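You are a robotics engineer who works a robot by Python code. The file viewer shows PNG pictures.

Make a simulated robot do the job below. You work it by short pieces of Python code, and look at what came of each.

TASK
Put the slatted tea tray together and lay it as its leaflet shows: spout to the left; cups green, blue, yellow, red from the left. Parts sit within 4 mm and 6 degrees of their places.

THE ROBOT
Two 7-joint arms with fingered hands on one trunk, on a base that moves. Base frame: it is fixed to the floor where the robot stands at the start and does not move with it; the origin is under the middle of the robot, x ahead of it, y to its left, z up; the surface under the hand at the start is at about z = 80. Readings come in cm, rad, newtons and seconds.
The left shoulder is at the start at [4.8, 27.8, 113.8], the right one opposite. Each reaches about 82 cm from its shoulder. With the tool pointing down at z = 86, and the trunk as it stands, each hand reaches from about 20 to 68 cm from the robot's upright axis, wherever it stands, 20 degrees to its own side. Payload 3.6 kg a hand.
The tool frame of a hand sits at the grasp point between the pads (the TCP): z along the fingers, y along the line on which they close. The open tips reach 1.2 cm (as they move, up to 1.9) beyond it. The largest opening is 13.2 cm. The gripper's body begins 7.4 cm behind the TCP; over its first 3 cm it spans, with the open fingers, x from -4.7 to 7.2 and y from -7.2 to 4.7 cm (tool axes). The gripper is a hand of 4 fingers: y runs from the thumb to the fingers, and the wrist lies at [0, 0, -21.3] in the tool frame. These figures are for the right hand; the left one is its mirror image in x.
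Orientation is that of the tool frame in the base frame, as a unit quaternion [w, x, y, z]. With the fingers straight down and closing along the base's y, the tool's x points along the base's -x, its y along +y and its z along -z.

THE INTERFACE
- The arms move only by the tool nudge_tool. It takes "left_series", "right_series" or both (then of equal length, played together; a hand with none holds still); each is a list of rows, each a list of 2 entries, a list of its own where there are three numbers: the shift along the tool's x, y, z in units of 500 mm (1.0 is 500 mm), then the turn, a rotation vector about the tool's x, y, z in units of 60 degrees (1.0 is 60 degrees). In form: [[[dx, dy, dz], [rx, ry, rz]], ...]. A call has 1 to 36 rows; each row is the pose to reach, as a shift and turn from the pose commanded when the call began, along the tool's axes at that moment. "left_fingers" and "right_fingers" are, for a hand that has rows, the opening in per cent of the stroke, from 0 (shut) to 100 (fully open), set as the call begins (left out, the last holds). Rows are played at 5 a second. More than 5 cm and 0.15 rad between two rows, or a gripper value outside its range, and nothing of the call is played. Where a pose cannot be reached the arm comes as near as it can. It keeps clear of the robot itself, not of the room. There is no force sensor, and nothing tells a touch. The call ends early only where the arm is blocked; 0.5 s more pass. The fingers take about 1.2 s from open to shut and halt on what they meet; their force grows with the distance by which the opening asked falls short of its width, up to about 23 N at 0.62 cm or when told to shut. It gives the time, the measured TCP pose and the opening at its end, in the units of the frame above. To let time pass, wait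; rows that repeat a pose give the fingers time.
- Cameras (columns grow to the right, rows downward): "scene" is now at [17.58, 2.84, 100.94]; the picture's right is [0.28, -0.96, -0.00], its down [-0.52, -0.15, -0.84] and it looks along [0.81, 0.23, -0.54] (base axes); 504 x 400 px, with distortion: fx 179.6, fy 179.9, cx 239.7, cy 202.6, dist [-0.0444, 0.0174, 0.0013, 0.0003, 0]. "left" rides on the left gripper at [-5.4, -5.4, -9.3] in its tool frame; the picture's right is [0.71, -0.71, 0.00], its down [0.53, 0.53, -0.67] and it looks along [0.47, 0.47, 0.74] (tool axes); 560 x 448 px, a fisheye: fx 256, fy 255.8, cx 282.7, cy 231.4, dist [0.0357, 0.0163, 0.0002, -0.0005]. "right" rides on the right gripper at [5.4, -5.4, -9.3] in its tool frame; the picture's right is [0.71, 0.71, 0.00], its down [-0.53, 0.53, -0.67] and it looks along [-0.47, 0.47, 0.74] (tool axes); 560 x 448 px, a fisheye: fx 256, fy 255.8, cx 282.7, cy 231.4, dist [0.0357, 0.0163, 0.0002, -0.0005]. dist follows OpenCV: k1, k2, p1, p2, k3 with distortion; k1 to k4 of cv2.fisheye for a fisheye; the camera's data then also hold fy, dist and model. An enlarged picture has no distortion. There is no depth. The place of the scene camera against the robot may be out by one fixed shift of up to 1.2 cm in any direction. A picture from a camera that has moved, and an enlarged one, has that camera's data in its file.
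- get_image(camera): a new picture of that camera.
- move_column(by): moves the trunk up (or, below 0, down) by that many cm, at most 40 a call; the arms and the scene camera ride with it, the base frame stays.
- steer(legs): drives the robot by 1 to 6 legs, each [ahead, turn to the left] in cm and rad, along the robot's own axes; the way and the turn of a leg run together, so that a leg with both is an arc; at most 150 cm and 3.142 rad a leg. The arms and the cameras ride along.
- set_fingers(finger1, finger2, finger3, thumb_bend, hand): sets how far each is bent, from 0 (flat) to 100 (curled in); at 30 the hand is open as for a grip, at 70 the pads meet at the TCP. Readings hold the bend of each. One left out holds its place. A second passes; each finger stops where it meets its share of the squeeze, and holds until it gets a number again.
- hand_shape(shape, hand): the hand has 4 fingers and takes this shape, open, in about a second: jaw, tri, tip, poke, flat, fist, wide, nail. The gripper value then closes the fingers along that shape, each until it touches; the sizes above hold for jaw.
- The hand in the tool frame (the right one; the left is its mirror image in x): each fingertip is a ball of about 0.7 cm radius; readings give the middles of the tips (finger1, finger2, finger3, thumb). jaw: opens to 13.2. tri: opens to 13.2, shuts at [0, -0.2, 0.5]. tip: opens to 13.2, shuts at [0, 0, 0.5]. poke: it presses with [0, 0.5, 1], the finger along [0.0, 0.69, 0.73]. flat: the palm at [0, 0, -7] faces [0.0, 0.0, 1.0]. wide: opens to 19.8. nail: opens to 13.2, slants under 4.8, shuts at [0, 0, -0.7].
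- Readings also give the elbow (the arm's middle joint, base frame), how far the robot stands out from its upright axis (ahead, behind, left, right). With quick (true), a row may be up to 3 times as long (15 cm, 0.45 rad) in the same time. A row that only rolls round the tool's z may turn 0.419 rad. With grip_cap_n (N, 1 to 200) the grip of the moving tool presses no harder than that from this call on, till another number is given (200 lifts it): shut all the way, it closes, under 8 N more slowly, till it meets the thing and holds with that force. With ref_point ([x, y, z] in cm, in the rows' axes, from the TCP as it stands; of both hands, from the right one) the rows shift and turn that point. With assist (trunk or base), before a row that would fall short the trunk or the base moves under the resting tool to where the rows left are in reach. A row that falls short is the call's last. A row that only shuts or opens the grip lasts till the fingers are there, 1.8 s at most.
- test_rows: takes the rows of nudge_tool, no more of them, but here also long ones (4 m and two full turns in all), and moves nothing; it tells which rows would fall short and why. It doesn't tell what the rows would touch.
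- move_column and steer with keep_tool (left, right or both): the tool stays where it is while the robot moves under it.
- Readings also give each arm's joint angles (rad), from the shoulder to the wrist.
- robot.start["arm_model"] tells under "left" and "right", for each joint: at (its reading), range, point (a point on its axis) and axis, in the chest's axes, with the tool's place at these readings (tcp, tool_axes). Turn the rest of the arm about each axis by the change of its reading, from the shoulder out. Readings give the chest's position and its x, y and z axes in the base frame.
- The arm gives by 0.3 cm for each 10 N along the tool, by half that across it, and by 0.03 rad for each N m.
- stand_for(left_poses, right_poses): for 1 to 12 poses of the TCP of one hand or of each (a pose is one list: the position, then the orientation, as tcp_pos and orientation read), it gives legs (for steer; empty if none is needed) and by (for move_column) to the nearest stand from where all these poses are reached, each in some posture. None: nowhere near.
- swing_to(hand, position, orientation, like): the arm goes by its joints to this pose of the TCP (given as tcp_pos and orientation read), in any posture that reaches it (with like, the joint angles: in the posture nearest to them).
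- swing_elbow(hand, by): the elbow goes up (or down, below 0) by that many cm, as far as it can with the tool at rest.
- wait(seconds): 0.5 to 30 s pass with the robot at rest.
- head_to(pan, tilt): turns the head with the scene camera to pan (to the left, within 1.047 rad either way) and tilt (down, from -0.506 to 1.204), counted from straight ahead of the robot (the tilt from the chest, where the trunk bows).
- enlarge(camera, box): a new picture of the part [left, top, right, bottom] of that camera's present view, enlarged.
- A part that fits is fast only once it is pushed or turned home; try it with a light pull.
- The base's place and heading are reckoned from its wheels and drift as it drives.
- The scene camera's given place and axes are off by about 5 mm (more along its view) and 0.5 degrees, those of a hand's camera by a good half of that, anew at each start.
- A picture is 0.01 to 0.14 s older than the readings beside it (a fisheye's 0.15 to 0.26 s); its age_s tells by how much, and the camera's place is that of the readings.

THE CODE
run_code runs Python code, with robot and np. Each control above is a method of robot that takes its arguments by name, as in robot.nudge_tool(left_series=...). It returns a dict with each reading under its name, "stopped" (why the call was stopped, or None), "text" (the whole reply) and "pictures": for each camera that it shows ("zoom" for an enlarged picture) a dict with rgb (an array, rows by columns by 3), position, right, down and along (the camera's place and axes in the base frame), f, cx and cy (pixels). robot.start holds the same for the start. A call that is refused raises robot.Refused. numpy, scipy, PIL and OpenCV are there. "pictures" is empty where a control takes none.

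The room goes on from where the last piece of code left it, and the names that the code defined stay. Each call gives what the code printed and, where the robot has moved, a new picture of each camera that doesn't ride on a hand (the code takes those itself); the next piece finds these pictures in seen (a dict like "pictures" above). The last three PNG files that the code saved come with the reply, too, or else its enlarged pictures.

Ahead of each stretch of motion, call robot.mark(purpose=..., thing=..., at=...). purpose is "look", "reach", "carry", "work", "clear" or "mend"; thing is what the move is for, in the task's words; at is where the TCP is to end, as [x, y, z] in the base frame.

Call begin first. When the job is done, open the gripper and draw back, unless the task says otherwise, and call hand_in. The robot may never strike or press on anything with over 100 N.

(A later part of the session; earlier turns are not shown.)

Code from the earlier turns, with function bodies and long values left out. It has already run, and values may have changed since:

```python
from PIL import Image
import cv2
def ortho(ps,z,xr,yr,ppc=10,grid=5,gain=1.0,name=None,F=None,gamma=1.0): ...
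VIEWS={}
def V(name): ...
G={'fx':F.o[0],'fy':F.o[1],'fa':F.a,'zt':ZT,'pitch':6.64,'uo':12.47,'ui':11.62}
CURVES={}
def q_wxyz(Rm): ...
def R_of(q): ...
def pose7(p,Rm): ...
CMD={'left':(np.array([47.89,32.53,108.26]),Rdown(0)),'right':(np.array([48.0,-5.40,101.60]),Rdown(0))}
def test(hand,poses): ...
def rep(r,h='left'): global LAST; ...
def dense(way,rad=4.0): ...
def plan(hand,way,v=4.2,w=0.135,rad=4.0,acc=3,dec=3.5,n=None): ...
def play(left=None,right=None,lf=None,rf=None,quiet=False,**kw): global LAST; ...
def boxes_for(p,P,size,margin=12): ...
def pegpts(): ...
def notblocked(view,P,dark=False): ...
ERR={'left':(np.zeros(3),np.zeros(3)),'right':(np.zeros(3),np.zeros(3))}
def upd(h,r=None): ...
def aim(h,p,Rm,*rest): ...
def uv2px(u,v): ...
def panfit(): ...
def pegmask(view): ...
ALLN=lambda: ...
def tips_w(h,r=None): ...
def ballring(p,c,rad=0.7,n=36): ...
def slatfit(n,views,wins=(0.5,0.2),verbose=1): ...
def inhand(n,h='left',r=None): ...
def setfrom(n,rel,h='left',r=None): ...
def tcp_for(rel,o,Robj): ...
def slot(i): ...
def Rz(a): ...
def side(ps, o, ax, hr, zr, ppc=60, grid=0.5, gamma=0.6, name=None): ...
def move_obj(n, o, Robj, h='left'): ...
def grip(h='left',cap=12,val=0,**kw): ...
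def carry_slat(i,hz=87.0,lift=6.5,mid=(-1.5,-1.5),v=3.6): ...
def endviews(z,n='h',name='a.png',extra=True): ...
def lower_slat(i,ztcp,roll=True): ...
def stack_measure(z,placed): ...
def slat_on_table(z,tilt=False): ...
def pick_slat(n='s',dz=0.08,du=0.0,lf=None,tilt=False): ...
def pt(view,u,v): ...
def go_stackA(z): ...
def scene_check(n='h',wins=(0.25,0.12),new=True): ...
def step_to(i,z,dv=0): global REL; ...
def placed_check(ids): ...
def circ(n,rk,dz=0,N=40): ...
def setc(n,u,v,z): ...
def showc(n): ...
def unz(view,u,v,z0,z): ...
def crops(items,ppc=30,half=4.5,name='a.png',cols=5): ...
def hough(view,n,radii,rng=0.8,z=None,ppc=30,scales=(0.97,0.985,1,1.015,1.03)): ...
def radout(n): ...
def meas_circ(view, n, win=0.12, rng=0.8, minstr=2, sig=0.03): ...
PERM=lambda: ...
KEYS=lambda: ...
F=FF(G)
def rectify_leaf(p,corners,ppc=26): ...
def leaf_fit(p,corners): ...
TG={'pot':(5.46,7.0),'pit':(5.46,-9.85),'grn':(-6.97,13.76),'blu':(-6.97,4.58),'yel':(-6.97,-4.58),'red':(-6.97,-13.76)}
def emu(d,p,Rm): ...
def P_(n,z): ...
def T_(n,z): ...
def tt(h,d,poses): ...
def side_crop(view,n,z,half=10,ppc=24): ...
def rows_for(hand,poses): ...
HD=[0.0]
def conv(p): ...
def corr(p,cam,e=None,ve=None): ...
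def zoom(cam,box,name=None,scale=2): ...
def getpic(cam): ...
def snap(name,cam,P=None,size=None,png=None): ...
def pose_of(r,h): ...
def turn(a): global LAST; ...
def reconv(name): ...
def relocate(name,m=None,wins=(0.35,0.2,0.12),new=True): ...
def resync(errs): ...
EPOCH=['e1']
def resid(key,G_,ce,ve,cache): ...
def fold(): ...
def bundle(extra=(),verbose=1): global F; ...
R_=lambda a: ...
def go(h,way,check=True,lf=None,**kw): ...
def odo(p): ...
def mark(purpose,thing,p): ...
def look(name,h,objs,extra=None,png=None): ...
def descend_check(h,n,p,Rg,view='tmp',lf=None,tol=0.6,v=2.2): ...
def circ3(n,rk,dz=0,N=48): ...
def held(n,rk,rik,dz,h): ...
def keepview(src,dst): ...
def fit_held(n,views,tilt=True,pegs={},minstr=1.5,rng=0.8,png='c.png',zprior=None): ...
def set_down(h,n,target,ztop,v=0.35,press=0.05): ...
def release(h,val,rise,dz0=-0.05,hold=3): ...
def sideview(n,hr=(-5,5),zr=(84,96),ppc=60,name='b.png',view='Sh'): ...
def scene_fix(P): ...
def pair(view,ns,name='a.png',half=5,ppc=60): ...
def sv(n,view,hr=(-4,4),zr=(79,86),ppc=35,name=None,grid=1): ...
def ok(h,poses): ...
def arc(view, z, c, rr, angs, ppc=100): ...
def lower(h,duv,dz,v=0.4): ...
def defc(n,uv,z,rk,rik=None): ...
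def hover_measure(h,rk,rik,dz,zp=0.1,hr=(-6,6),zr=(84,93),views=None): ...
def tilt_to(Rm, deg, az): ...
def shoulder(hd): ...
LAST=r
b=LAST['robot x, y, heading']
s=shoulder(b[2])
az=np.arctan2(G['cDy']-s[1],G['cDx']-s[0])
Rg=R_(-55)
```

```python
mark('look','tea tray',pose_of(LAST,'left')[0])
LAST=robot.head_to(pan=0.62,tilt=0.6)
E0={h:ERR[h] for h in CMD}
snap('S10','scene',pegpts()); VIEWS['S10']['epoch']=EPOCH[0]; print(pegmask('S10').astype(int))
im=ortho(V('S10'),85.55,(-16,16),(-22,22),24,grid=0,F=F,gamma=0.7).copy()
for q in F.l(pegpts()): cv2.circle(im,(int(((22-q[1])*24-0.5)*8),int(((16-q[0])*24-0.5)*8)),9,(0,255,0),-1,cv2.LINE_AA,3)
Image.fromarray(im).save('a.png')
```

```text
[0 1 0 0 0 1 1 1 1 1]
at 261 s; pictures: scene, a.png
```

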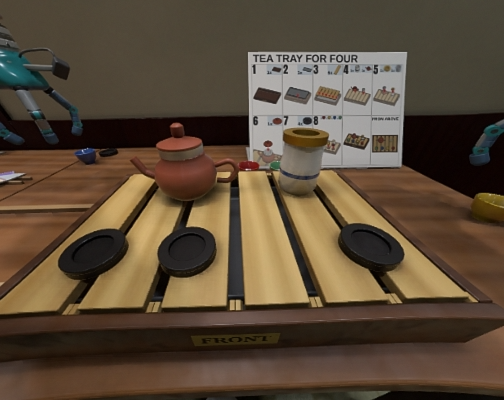

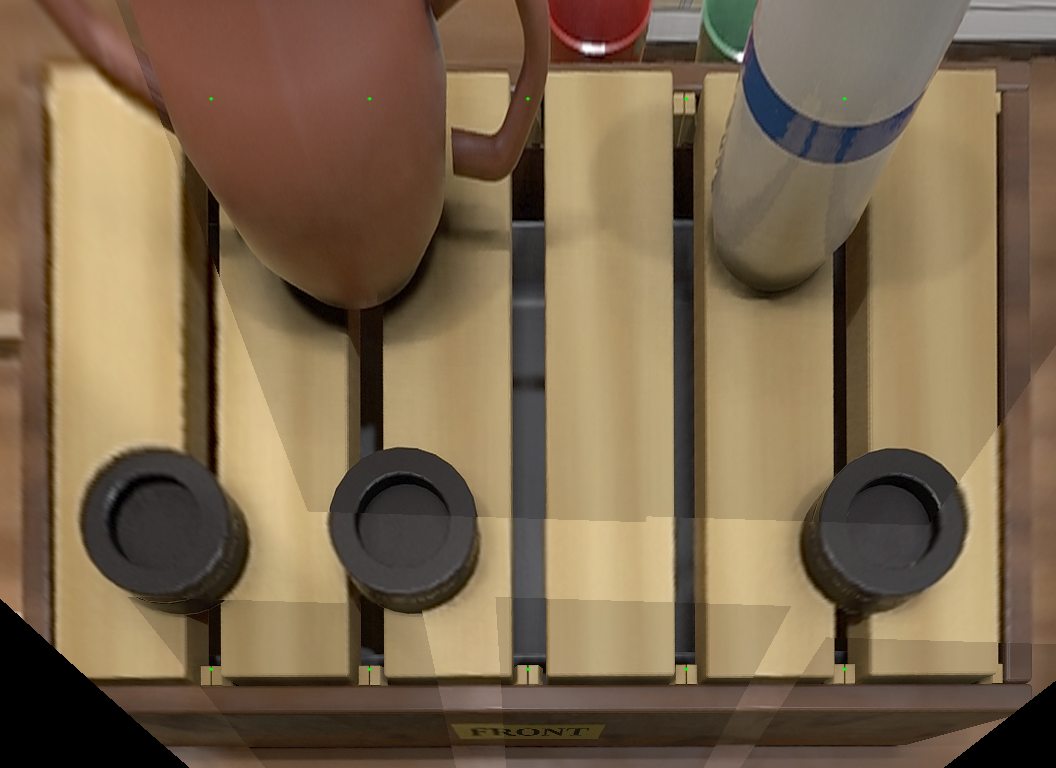

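```python
m=pegmask('S10'); relocate('S10',m=m,new=False); resync(E0)
Rg=R_(-55); mark('reach','coaster',P_('cD',81.35))
ERR['left']=(np.array([-0.15,0.0,0.2]),ERR['left'][1])
way=[aim('left',P_('cD',88.5),Rg,2.0),aim('left',P_('cD',86.3),Rg)]
pl=plan('left',way); print(np.array([F.l(q[0]) for q in pl]).round(1))
t=test('left',pl); assert t.startswith('every'),t
r=play(left=pl); upd('left'); print(r['left_elbow'])
look('Lh','left',['cD','blu'],png='a.png'); print(meas_circ('Lh','cD'),meas_circ('Lh','blu')); showc('cD'); showc('blu')
pair('Lh',['cD','blu'],name='b.png')
```

```text
(array([0, 1, 0, 0, 0, 1, 1, 1, 1, 1]), 42)
(array([0, 1, 0, 0, 0, 1, 1, 1, 1, 1]), 42)
(array([0, 1, 0, 0, 0, 1, 1, 1, 1, 1]), 42)
drift [0.14  0.128 0.   ] -0.1669003793169844 ve [-0.     0.    -0.     0.     0.002  0.002] med 0.08151003270336835
[[20.8 38.4 91.5]
 [22.8 38.8 91.2]
 [26.1 39.6 90.7]
 [30.1 40.4 90.1]
 [34.  41.2 89.5]
 [37.8 42.1 88.9]
 [40.6 42.7 88.2]
 [41.3 42.8 86.7]
 [41.3 42.8 86.1]]
left N=9 t=263.3 pos [57.273 66.282 86.37 ] uv [41.12  42.781] err [-0.185 -0.122  0.27 ] mrad [-8.3  2.2 -8.6] w 7.35 
  tips [[-4.38, -0.04, 0.5], [0.01, 4.38, 0.54], [4.35, 0.01, 0.49], [0.03, -4.34, 0.54]] bend [48.0, 47.0, 48.0, 48.0] j [0.869, 1.431, -1.066, 0.592, -1.337, 1.408, -2.545] chest [2.04, 1.38, 112.16]
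[32.01, 52.12, 111.72]
(array([41.66, 43.06, 81.12]), 0.985, 5.2) (array([33.7, 44.6, 83.5]), 0.97, 3.0)
cD base [57.308 66.404 81.34 ] uv [41.2  42.88]
blu base [49.8   64.803 83.87 ] uv [33.659 44.316]
at 263 s; pictures: scene, a.png, b.png
```

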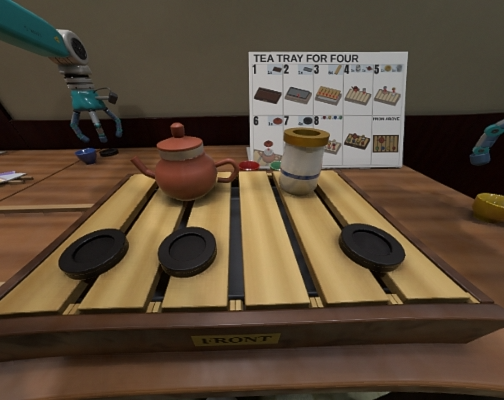

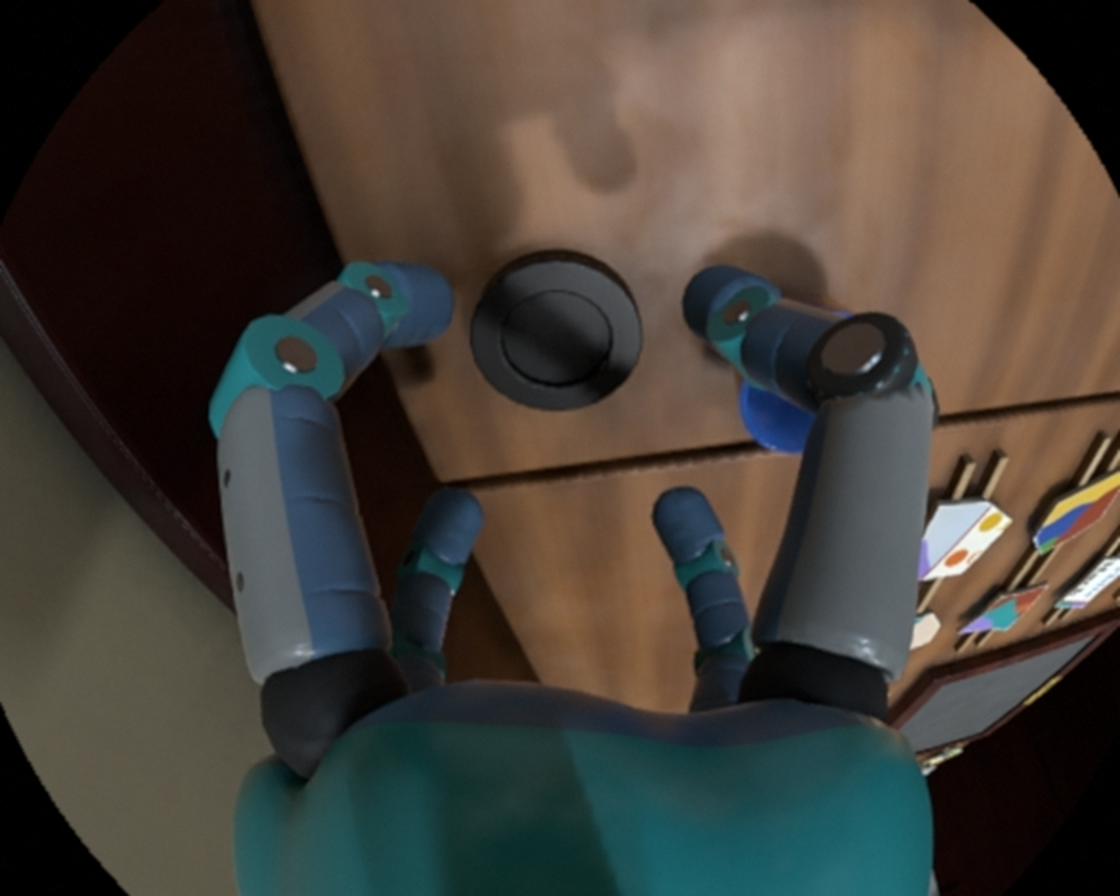

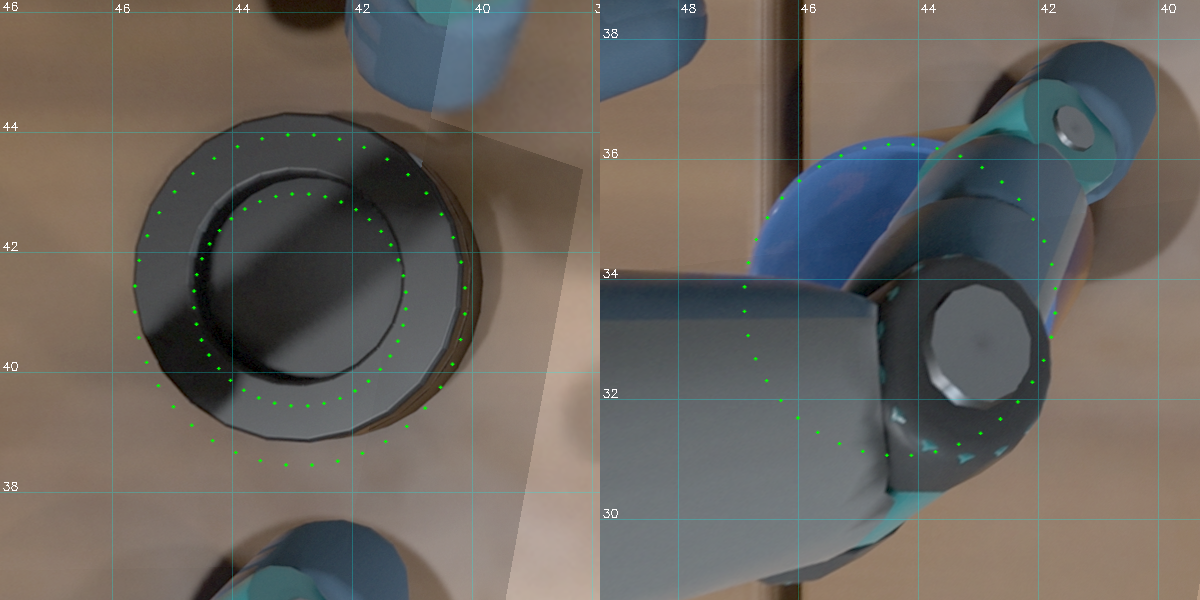

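```python
G.update(dict(zip(('cDx','cDy','cDz'),F.w([41.6,42.99,81.34]))))
p=F.w([41.58,42.98,81.35]); mark('reach','coaster',p)
t=test('left',[aim('left',p,Rg)]); print(t); assert t.startswith('every')
e0=ERR['left'][0].copy()
go('left',[aim('left',p+[0,0,3],Rg,1.0),aim('left',p,Rg)],v=2.0,check=False)
look('tmp','left',['cD'],png='b.png'); c,s,q=meas_circ('tmp','cD'); print(c,s,q)
assert np.abs(ERR['left'][0]-e0).max()<0.35 and np.linalg.norm(c[:2]-[41.6,42.99])<0.6
r=grip('left',cap=9)
look('Lh','left',['cD'],png='a.png'); print(meas_circ('Lh','cD'))
```

```text
every row is in reach
left fingertips at the last pose, as now bent (base frame): [[61.0, 64.3, 80.7], [59.6, 70.3, 80.7], [53.7, 68.8, 80.7], [55.0, 62.9, 80.7]]
left N=6 t=265.0 pos [57.584 66.691 81.33 ] uv [41.566 43.038] err [-0.22  -0.074  0.25 ] mrad [-6.4  1.7 -9.1] w 7.34 
  tips [[-4.38, -0.04, 0.5], [0.01, 4.38, 0.54], [4.35, 0.01, 0.49], [0.03, -4.34, 0.54]] bend [48.0, 47.0, 48.0, 48.0] j [0.88, 1.253, -1.077, 0.304, -1.346, 1.363, -2.686] chest [2.01, 1.37, 112.17]
[41.58 42.87 81.2 ] 0.985 4.5
left N=1 t=266.5 pos [57.574 66.691 81.33 ] uv [41.557 43.042] err [-0.23  -0.074  0.25 ] mrad [-5.8  3.6 -9.1] w 4.96 
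  tips [[-3.25, 0.0, 0.51], [0.01, 3.47, 0.54], [3.21, 0.06, 0.51], [-0.02, -2.97, 0.5]] bend [55.0, 54.0, 55.0, 56.0] j [0.88, 1.253, -1.077, 0.305, -1.346, 1.365, -2.686] chest [2.01, 1.36, 112.16]
(array([41.75, 42.84, 81.2 ]), 0.985, 4.4)
at 266 s; pictures: scene, b.png, a.png
```

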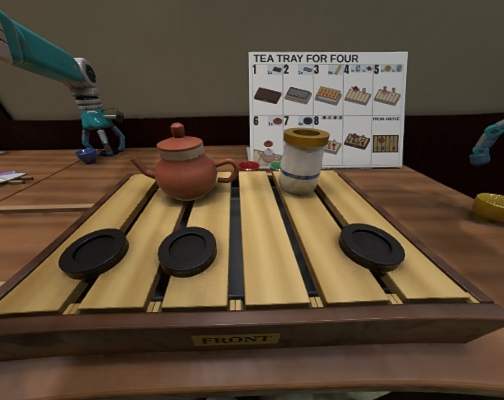

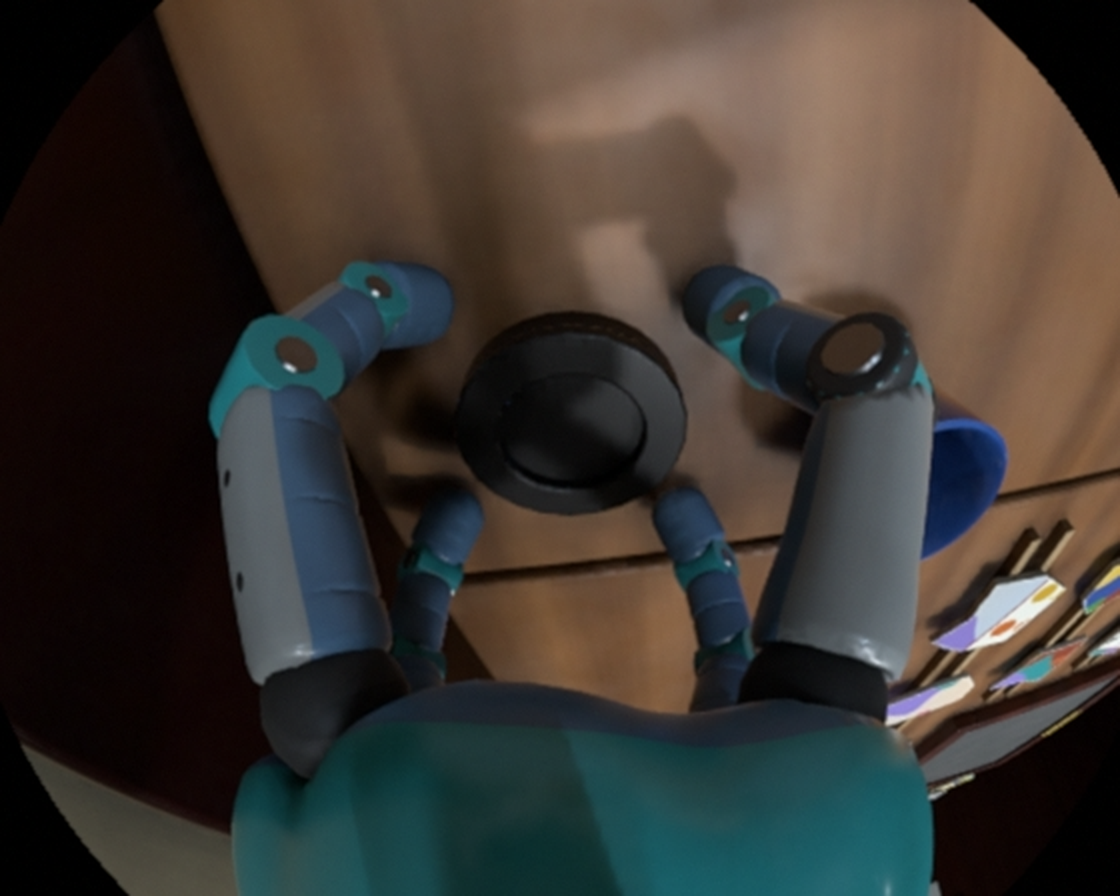

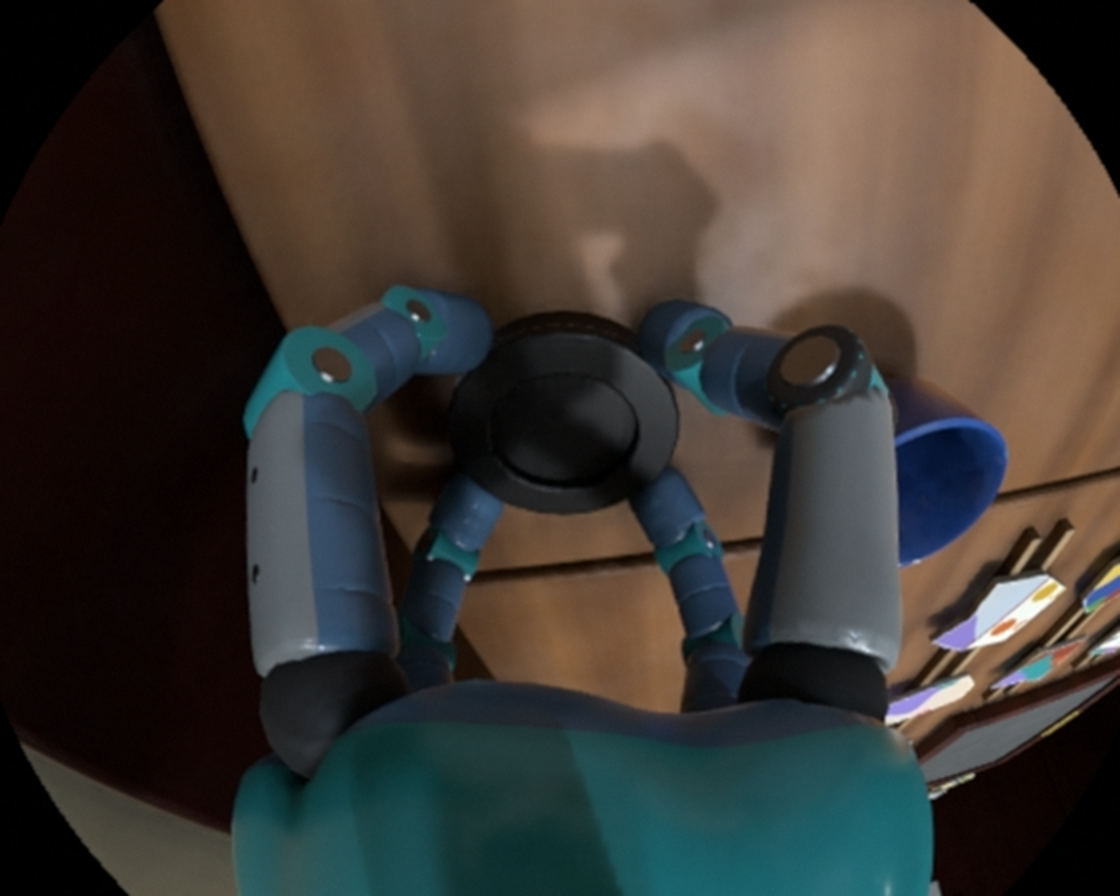

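```python
mark('carry','coaster',T_('yel',87.2))
Rp=R_(-45); ERR['left']=(np.array([-0.2,-0.05,0.35]),np.array([-0.004,0.0,-0.008]))
pc,Rc=CMD['left']; t_=np.array(TG['yel'])-[0.18,-0.1]
way=[(pc+[0,0,8.0],Rc,3.0),aim('left',F.w([17,15,99.2]),Rp,8.0),aim('left',F.w([*t_,99.0]),Rp,6.0),aim('left',F.w([*t_,88.2]),Rp)]
pl=plan('left',way,v=4.5); print(np.array([F.l(q[0]) for q in pl]).round(1))
t=test('left',pl); print(t)
```

```text
[[41.8 43.  81.8]
 [41.8 43.  84. ]
 [41.7 42.9 87.6]
 [39.5 40.4 90. ]
 [36.7 37.2 91.1]
 [34.  34.1 92.2]
 [31.2 31.  93.3]
 [28.5 27.8 94.4]
 [25.7 24.7 95.5]
 [23.  21.5 96.6]
 [20.2 18.4 97.6]
 [17.2 15.4 98.3]
 [14.  12.5 98.7]
 [10.7  9.7 98.8]
 [ 7.3  7.  98.8]
 [ 4.   4.3 98.7]
 [ 0.6  1.6 98.7]
 [-2.7 -1.1 98.7]
 [-5.8 -3.6 97.1]
 [-6.9 -4.5 93.4]
 [-6.9 -4.5 90.3]
 [-6.9 -4.5 88.5]
 [-6.9 -4.5 87.9]]
every row is in reach
left fingertips at the last pose, as now bent (base frame): [[33.6, 2.8, 87.9], [31.9, 7.2, 87.9], [27.6, 5.2, 87.9], [29.5, 1.2, 87.9]]
at 266 s; pictures: scene
```

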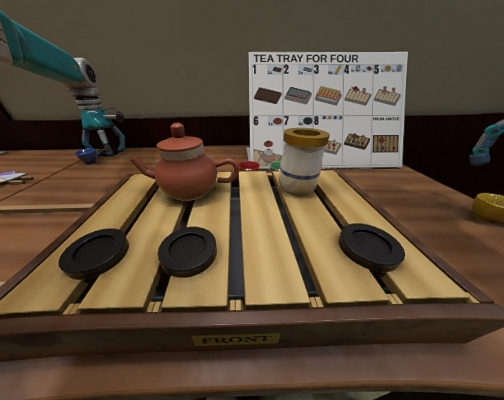

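```python
r=play(left=pl); upd('left'); print(r['left_elbow'])
hover_measure('left','coR','cor',-0.05)
```

```text
left N=23 t=271.5 pos [30.762  4.029 88.42 ] uv [-7.456 -4.321] err [-0.544 -0.022  0.57 ] mrad [ -7.5   2.7 -12.2] w 5.03 
  tips [[-3.14, -0.02, 0.54], [-0.01, 3.3, 0.59], [3.11, -0.08, 0.5], [-0.01, -2.88, 0.5]] bend [55.0, 54.0, 55.0, 56.0] j [1.372, 0.677, -1.274, 2.318, -1.695, 1.585, 0.194] chest [2.08, 1.28, 111.68]
[43.92, 29.83, 109.9]
pegs [0 0 0 0 0 1 0 0 0 0]
scene pegs [0 0 0 0 0 1 1 1 1 1]
[(array([-7.59, -4.23, 88.54]), 1.015, 4.0)]
qx=30.675(0.028) qy=4.052(0.007) qz=88.483(0.025)
Sh/q:29,0.015 Sh/q_i:42,0.031
q base [30.675  4.052 88.483] uv [-7.527 -4.267]
[(array([-7.33, -4.43, 88.37]), 1, 5.3), (array([-7.6 , -4.24, 88.54]), 1.015, 4.0)]
qx=30.895(0.005) qy=4.044(0.005) qz=88.303(0.006) qtx=0.013(0.004) qty=-0.003(0.003)
Lh/q:43,0.030 Lh/q_i:48,0.031 Sh/q:33,0.029 Sh/q_i:42,0.028
q base [30.895  4.044 88.303] uv [-7.327 -4.359]
tilt deg (about u, v) [ 0.622 -0.441]
obj - tcp (uv,z) [ 0.13 -0.04 -0.12]
at 272 s; pictures: scene, a.png, b.png
```

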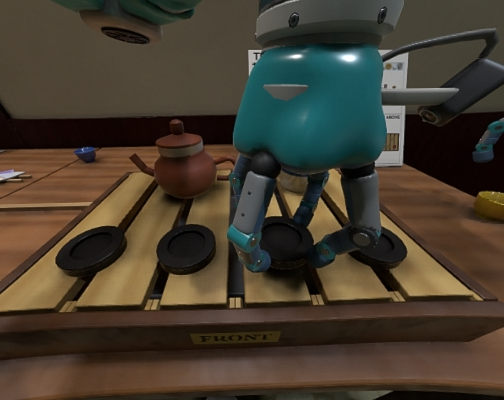

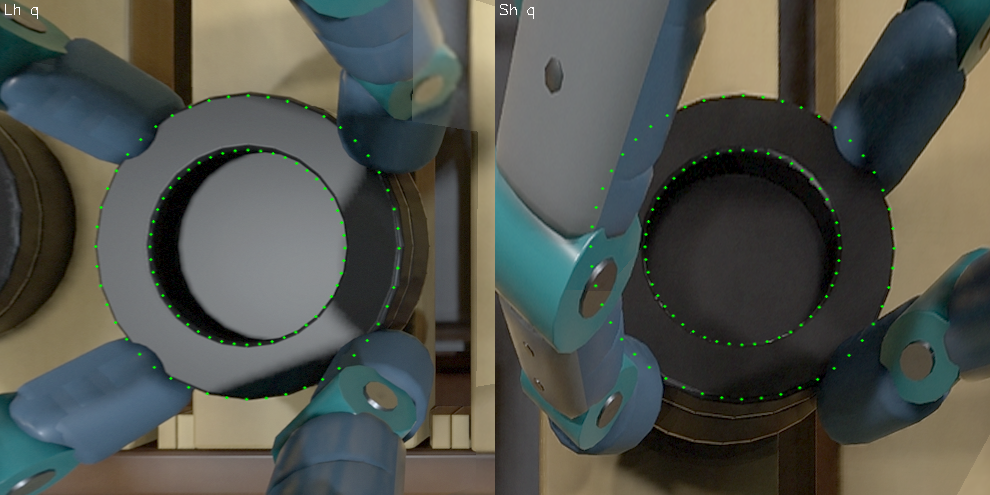

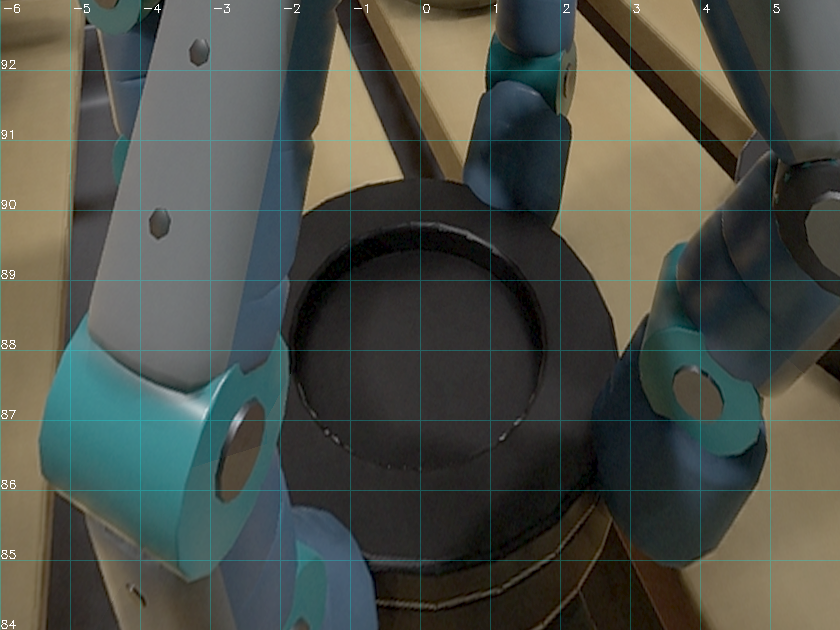

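```python
lower('left',(0.33,-0.21),1.15)
G['qtx']=G['qty']=0.
scene_fix(CURVES['q'](G)[0]); look('Lh','left',['q'],pegpts())
z0=G['qz']; fit_held('q',['Sh'],tilt=False,zprior=(87.12,0.02),png=None)
fit_held('q',['Lh','Sh'],tilt=False,zprior=(z0,0.1),png='a.png')
sv('q','Sh',hr=(-6,6),zr=(82,91),ppc=70,name='b.png')
```

```text
left N=7 t=273.0 pos [31.091  3.988 87.29 ] uv [-7.168 -4.487] err [-0.599  0.002  0.59 ] mrad [ -7.5   2.7 -12.2] w 5.0 
  tips [[-3.14, -0.02, 0.54], [-0.01, 3.3, 0.59], [3.11, -0.08, 0.5], [-0.01, -2.88, 0.5]] bend [55.0, 54.0, 55.0, 56.0] j [1.349, 0.679, -1.297, 2.302, -1.731, 1.573, 0.175] chest [2.08, 1.29, 111.68]
q base [31.225  4.003 87.173] uv [-7.039 -4.525]
[(array([-7.22, -4.4 , 87.36]), 1.015, 3.8)]
qx=31.216(0.018) qy=4.042(0.007) qz=87.159(0.017)
Sh/q:28,0.028 Sh/q_i:47,0.023
q base [31.216  4.042 87.159] uv [-7.032 -4.485]
[(array([-6.9 , -4.48, 87.16]), 1, 5.3), (array([-7.21, -4.39, 87.35]), 1.015, 3.8)]
qx=31.294(0.005) qy=4.132(0.006) qz=87.122(0.006)
Lh/q:44,0.018 Lh/q_i:46,0.036 Sh/q:24,0.026 Sh/q_i:40,0.036
q base [31.294  4.132 87.122] uv [-6.925 -4.432]
at 273 s; pictures: scene, a.png, b.png
```

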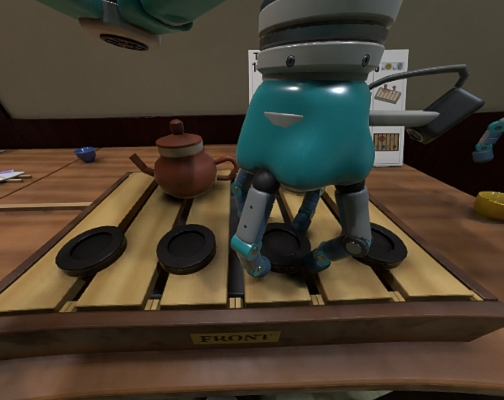

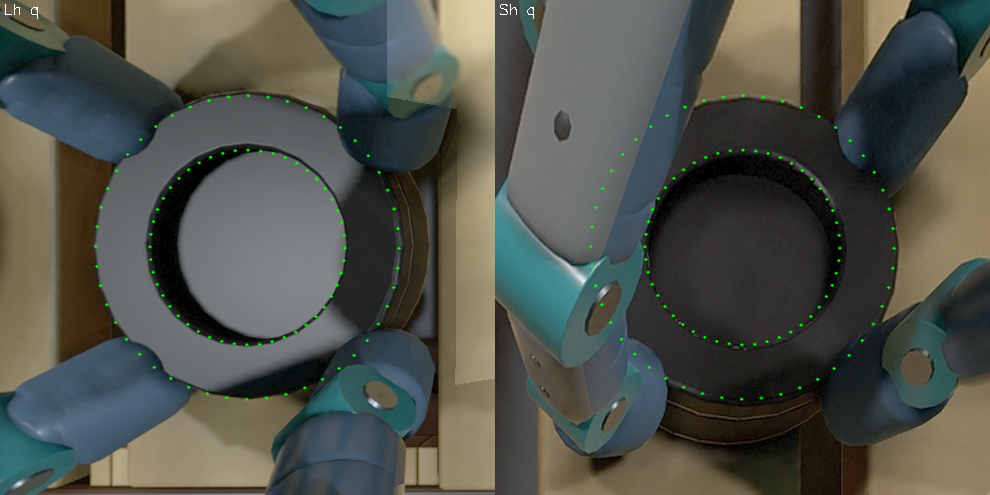

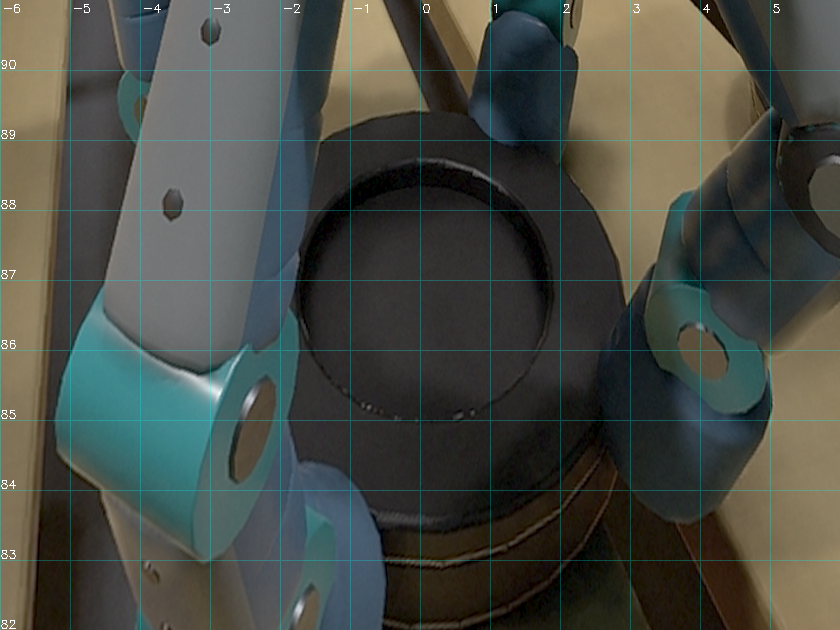

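```python
p=pose_of(LAST,'left')[0]; mark('clear','coaster',p+[0,0,10])
G.update(dict(zip(('blux','bluy','bluz'),F.w([33.85,44.35,83.87]))))
pc,Rc=CMD['left']; E_=(np.array([-0.2,-0.08,0.25]),np.array([-0.007,0.002,-0.009])); ERR['left']=E_
Rg=R_(-45)
way=[(pc+[0,0,12.0],Rc,6.0),aim('left',F.w([15,14,99.0]),Rg,8.0),aim('left',P_('blu',91),Rg,3.0),aim('left',P_('blu',87.3),Rg)]
pl=plan('left',way,v=4.5); print(np.array([F.l(q[0]) for q in pl]).round(1))
t=test('left',pl); assert t.startswith('every'),t
release('left',56,0,-0.03)
mark('reach','blue cup',P_('blu',83.3))
r=play(left=pl); upd('left')
defc('c3',TG['yel'],87.12,'coR','cor')
scene_fix(CURVES['c3'](G)[0]); fit_held('c3',['Sh'],tilt=False,zprior=(87.12,0.02),png=None)
look('Lh','left',['blu'],png='a.png'); print(meas_circ('Lh','blu')); showc('blu')
ims=[]
for v,n in [('S0','yel'),('S1','yel'),('S7','yel'),('S2','blu'),('R9','yel'),('L1','grn'),('L1','red'),('Lh','blu')]:
    im=sv(n,v,hr=(-4,4),zr=(78.5,86),ppc=35).copy(); cv2.putText(im,v+n+str(np.round(F.l(V(v)[0]['position']))),(3,255),0,0.5,(255,255,255),1); ims.append(im)
Image.fromarray(np.vstack([np.hstack(ims[i:i+4]) for i in range(0,len(ims),4)])).save('b.png')
```

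```text
[[-6.6 -4.7 87.4]
 [-6.6 -4.7 89.7]
 [-6.6 -4.7 93.3]
 [-5.4 -3.7 97.3]
 [-2.3 -1.1 98.7]
 [ 1.   1.8 98.7]
 [ 4.3  4.7 98.7]
 [ 7.6  7.5 98.7]
 [10.9 10.4 98.7]
 [14.  13.5 98.4]
 [16.8 16.9 97.9]
 [19.2 20.4 97.1]
 [21.5 24.  96.1]
 [23.7 27.7 95.1]
 [26.  31.3 94.2]
 [28.2 34.9 93.2]
 [30.5 38.6 92.3]
 [32.6 42.1 91.3]
 [33.9 44.1 89.5]
 [34.1 44.3 87.7]
 [34.1 44.3 87. ]]
left N=21 t=279.2 pos [50.019 64.933 87.14 ] uv [33.911 44.351] err [-0.144 -0.056  0.09 ] mrad [-10.5   4.7 -13.2] w 7.32 
  tips [[-4.28, 0.08, 0.46], [0.11, 4.26, 0.5], [4.41, 0.06, 0.49], [-0.03, -4.45, 0.51]] bend [48.0, 48.0, 48.0, 48.0] j [0.63, 1.792, -1.122, 1.194, -1.119, 1.182, -2.183] chest [1.99, 1.53, 112.25]
[(array([-7.28, -4.45, 87.32]), 1.015, 5.0)]
c3x=31.160(0.015) c3y=4.008(0.005) c3z=87.130(0.015)
Sh/c3:47,0.017 Sh/c3_i:48,0.015
c3 base [31.16   4.008 87.13 ] uv [-7.097 -4.494]
(array([33.85, 44.36, 83.68]), 0.985, 6.0)
blu base [49.963 64.909 83.87 ] uv [33.85 44.35]
at 279 s; pictures: scene, a.png, b.png
```

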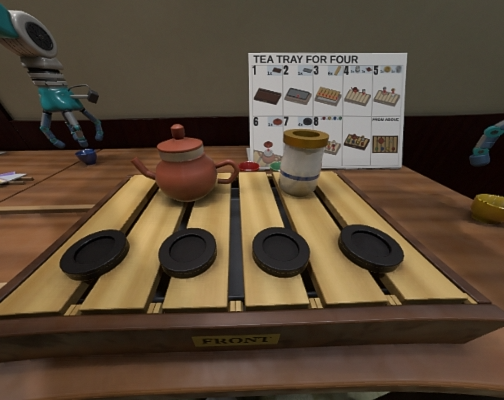

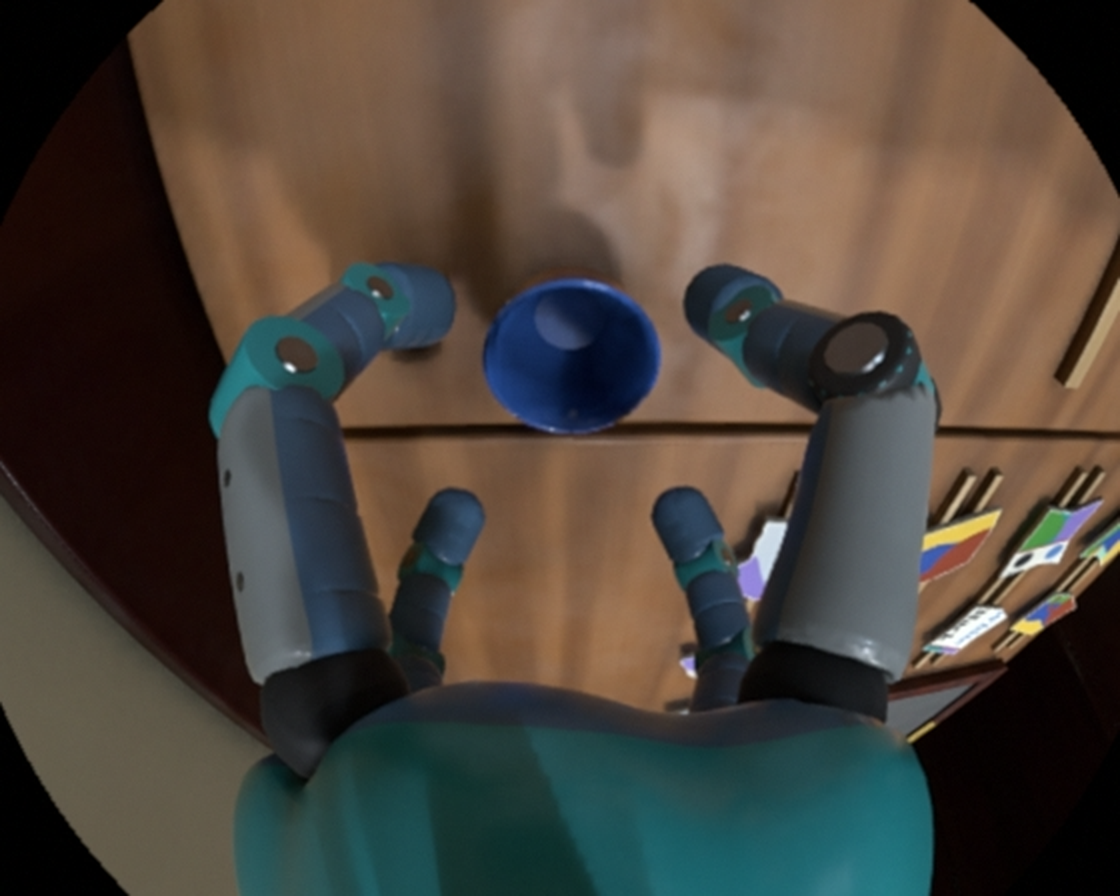

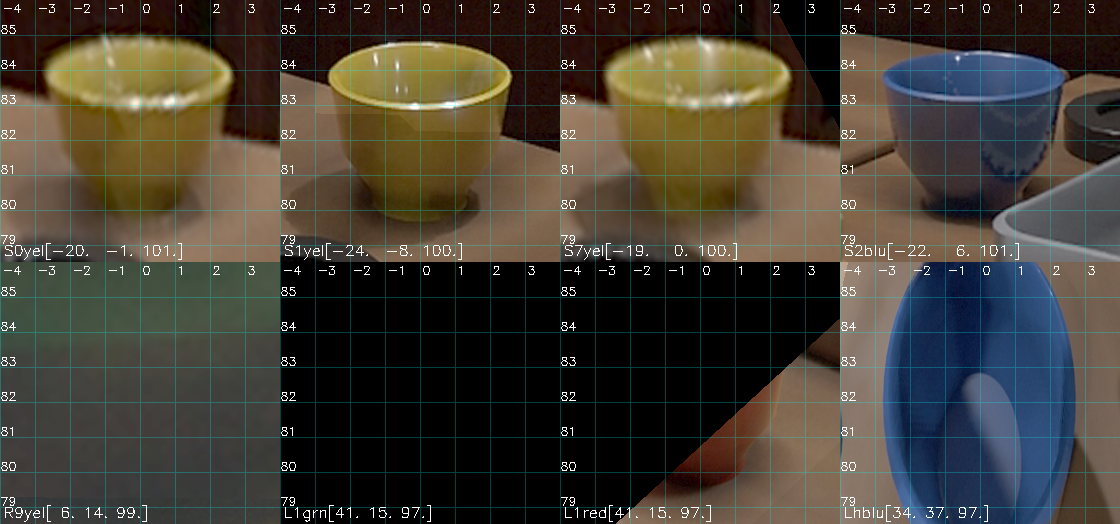

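```python
p=F.w([33.85,44.36,83.1]); mark('reach','blue cup',p)
descend_check('left','blu',p,R_(-45))
r=grip('left',cap=7)
look('Lh','left',['blu'],png='a.png'); print(meas_circ('Lh','blu'))
snap('tmp','scene',CURVES['blu'](G)[0]); sv('blu','tmp',hr=(-6,6),zr=(79,88),ppc=50,name='b.png')
```

```text
left N=5 t=280.6 pos [50.039 64.893 83.18 ] uv [33.914 44.306] err [-0.064 -0.081  0.17 ] mrad [-9.3  0.4 -5.3] w 7.32 
  tips [[-4.28, 0.08, 0.46], [0.11, 4.26, 0.5], [4.41, 0.06, 0.49], [-0.03, -4.45, 0.51]] bend [48.0, 48.0, 48.0, 48.0] j [0.583, 1.735, -1.141, 1.176, -1.122, 1.094, -2.173] chest [2.0, 1.53, 112.25]
seen [33.78 44.3  83.74] 0.985 5.9
left N=1 t=282.3 pos [50.039 64.883 83.2  ] uv [33.91  44.297] err [-0.064 -0.091  0.19 ] mrad [-9.3  0.4 -5.3] w 4.48 
  tips [[-2.92, 0.01, 0.52], [-0.08, 3.04, 0.47], [2.83, 0.01, 0.5], [0.0, -2.72, 0.54]] bend [57.0, 56.0, 57.0, 57.0] j [0.583, 1.735, -1.141, 1.178, -1.122, 1.094, -2.173] chest [2.0, 1.53, 112.25]
(array([33.92, 44.26, 83.74]), 0.985, 5.2)
at 282 s; pictures: scene, a.png, b.png
```

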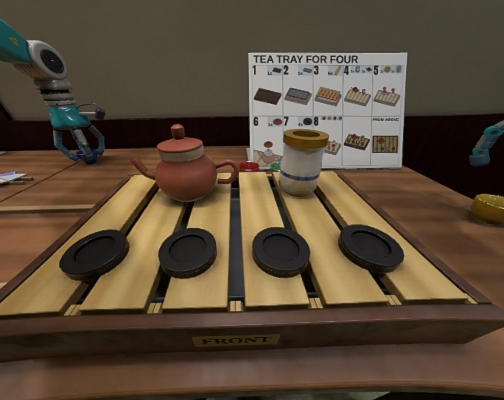

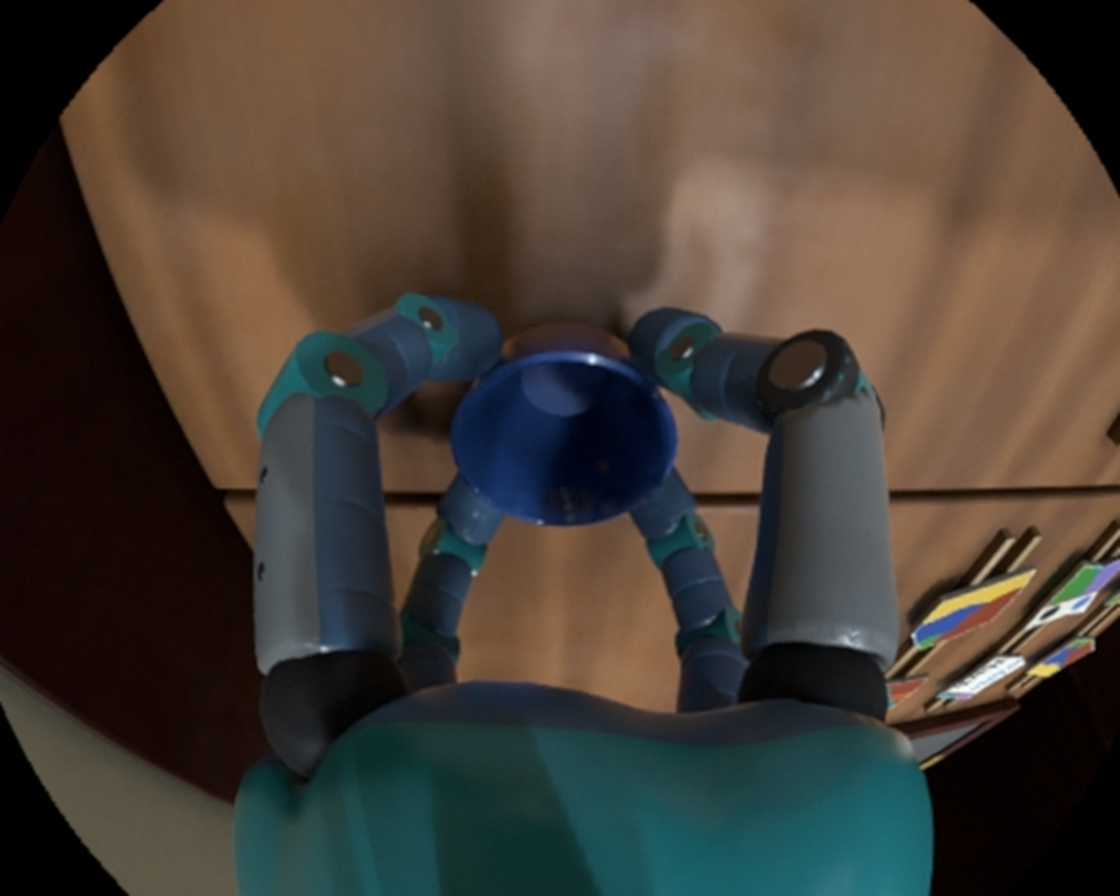

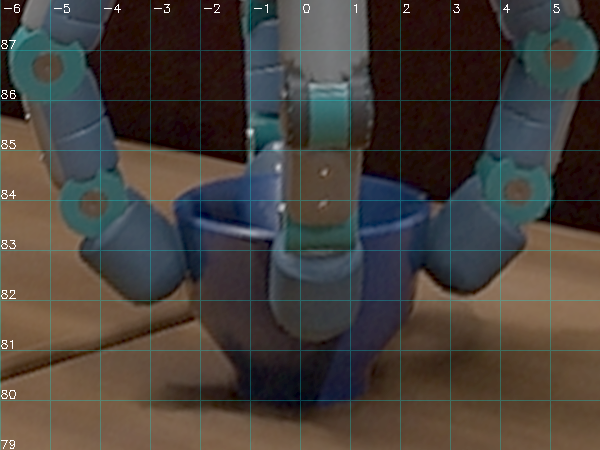

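```python
mark('carry','blue cup',T_('blu',89.5))
pc,Rc=CMD['left']; Rg=R_(-45)
way=[(pc+[0,0,6.0],Rc,3.0),aim('left',F.w([15,30,93]),Rg)]
go('left',way)
OLD={h:pose_of(LAST,h) for h in CMD}; E0={h:ERR[h] for h in CMD}
r=robot.steer(legs=[[0.0,0.552]],keep_tool='both'); LAST=r; HD[0]=r['robot x, y, heading'][2]
print(r['text'])
for h in CMD: print(h,pose_of(r,h)[0]-OLD[h][0],(pose_of(r,h)[1]*OLD[h][1].inv()).as_rotvec())
EPOCH[0]='turn3'
```

```text
left N=11 t=284.9 pos [37.829 44.439 93.22 ] uv [14.728 30.186] err [-0.387 -0.015  0.39 ] mrad [-7.   2.  -5.2] w 4.38 
  tips [[-2.92, 0.01, 0.52], [-0.08, 3.04, 0.47], [2.83, 0.01, 0.5], [0.0, -2.72, 0.54]] bend [57.0, 56.0, 57.0, 57.0] j [0.628, 2.265, -1.007, 2.281, -1.227, 0.977, -1.449] chest [1.95, 1.39, 112.3]
t: 290.6
left_tcp_pos: [37.88, 44.6, 93.25]
left_orientation: [-0.001, 0.188, 0.982, 0.001]
left_grip_width: 4.43
left_shape: jaw
left_bend: [57.0, 56.0, 57.0, 57.0]
left_fingertips: [[-2.92, 0.01, 0.52], [-0.08, 3.04, 0.47], [2.83, 0.01, 0.5], [0.0, -2.72, 0.54]]
left_joint angles: [1.091, 1.152, -0.859, 1.745, -1.642, 1.712, -1.463]
left_elbow: [11.16, 55.32, 110.84]
right_tcp_pos: [57.23, -27.21, 89.84]
right_orientation: [0.002, 0.827, 0.563, 0.0]
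right_grip_width: 7.59
right_shape: jaw
right_bend: [47.0, 47.0, 47.0, 46.0]
right_fingertips: [[4.5, -0.03, 0.5], [-0.03, 4.5, 0.54], [-4.43, -0.05, 0.48], [0.07, -4.55, 0.52]]
right_joint angles: [1.103, 1.415, -1.107, 1.799, -1.541, 1.445, -1.836]
right_elbow: [37.33, -48.38, 114.54]
trunk travel left (down, up): [-39.9, 27.6]
robot x, y, heading: [2.34, -1.49, 0.296]
stands out: [52.8, 25.6, 58.7, 62.3]
chest position: [3.3, -1.09, 112.14]
chest axes: [[0.9544, 0.2959, -0.0391], [-0.2961, 0.9552, 0.0], [0.0374, 0.0116, 0.9992]]
head pan, tilt: [0.621, 0.6]
left [0.321 0.179 0.03 ] [ 0.    -0.     0.006]
right [ 0.541  0.308 -0.08 ] [-0.003 -0.002  0.004]
at 291 s; pictures: scene
```

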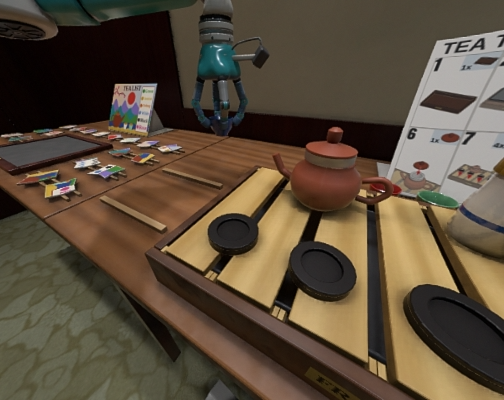

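```python
mark('look','tea tray',pose_of(LAST,'left')[0])
LAST=robot.head_to(pan=0.05,tilt=0.68)
snap('S11','scene',pegpts()); VIEWS['S11']['epoch']=EPOCH[0]; m=pegmask('S11'); print(m.astype(int))
im=ortho(V('S11'),85.55,(-16,16),(-22,22),24,grid=0,F=F,gamma=0.7).copy()
for q in F.l(pegpts()): cv2.circle(im,(int(((22-q[1])*24-0.5)*8),int(((16-q[0])*24-0.5)*8)),9,(0,255,0),-1,cv2.LINE_AA,3)
Image.fromarray(im).save('a.png')
```

```text
[1 1 0 0 0 1 1 1 1 1]
at 292 s; pictures: scene, a.png
```

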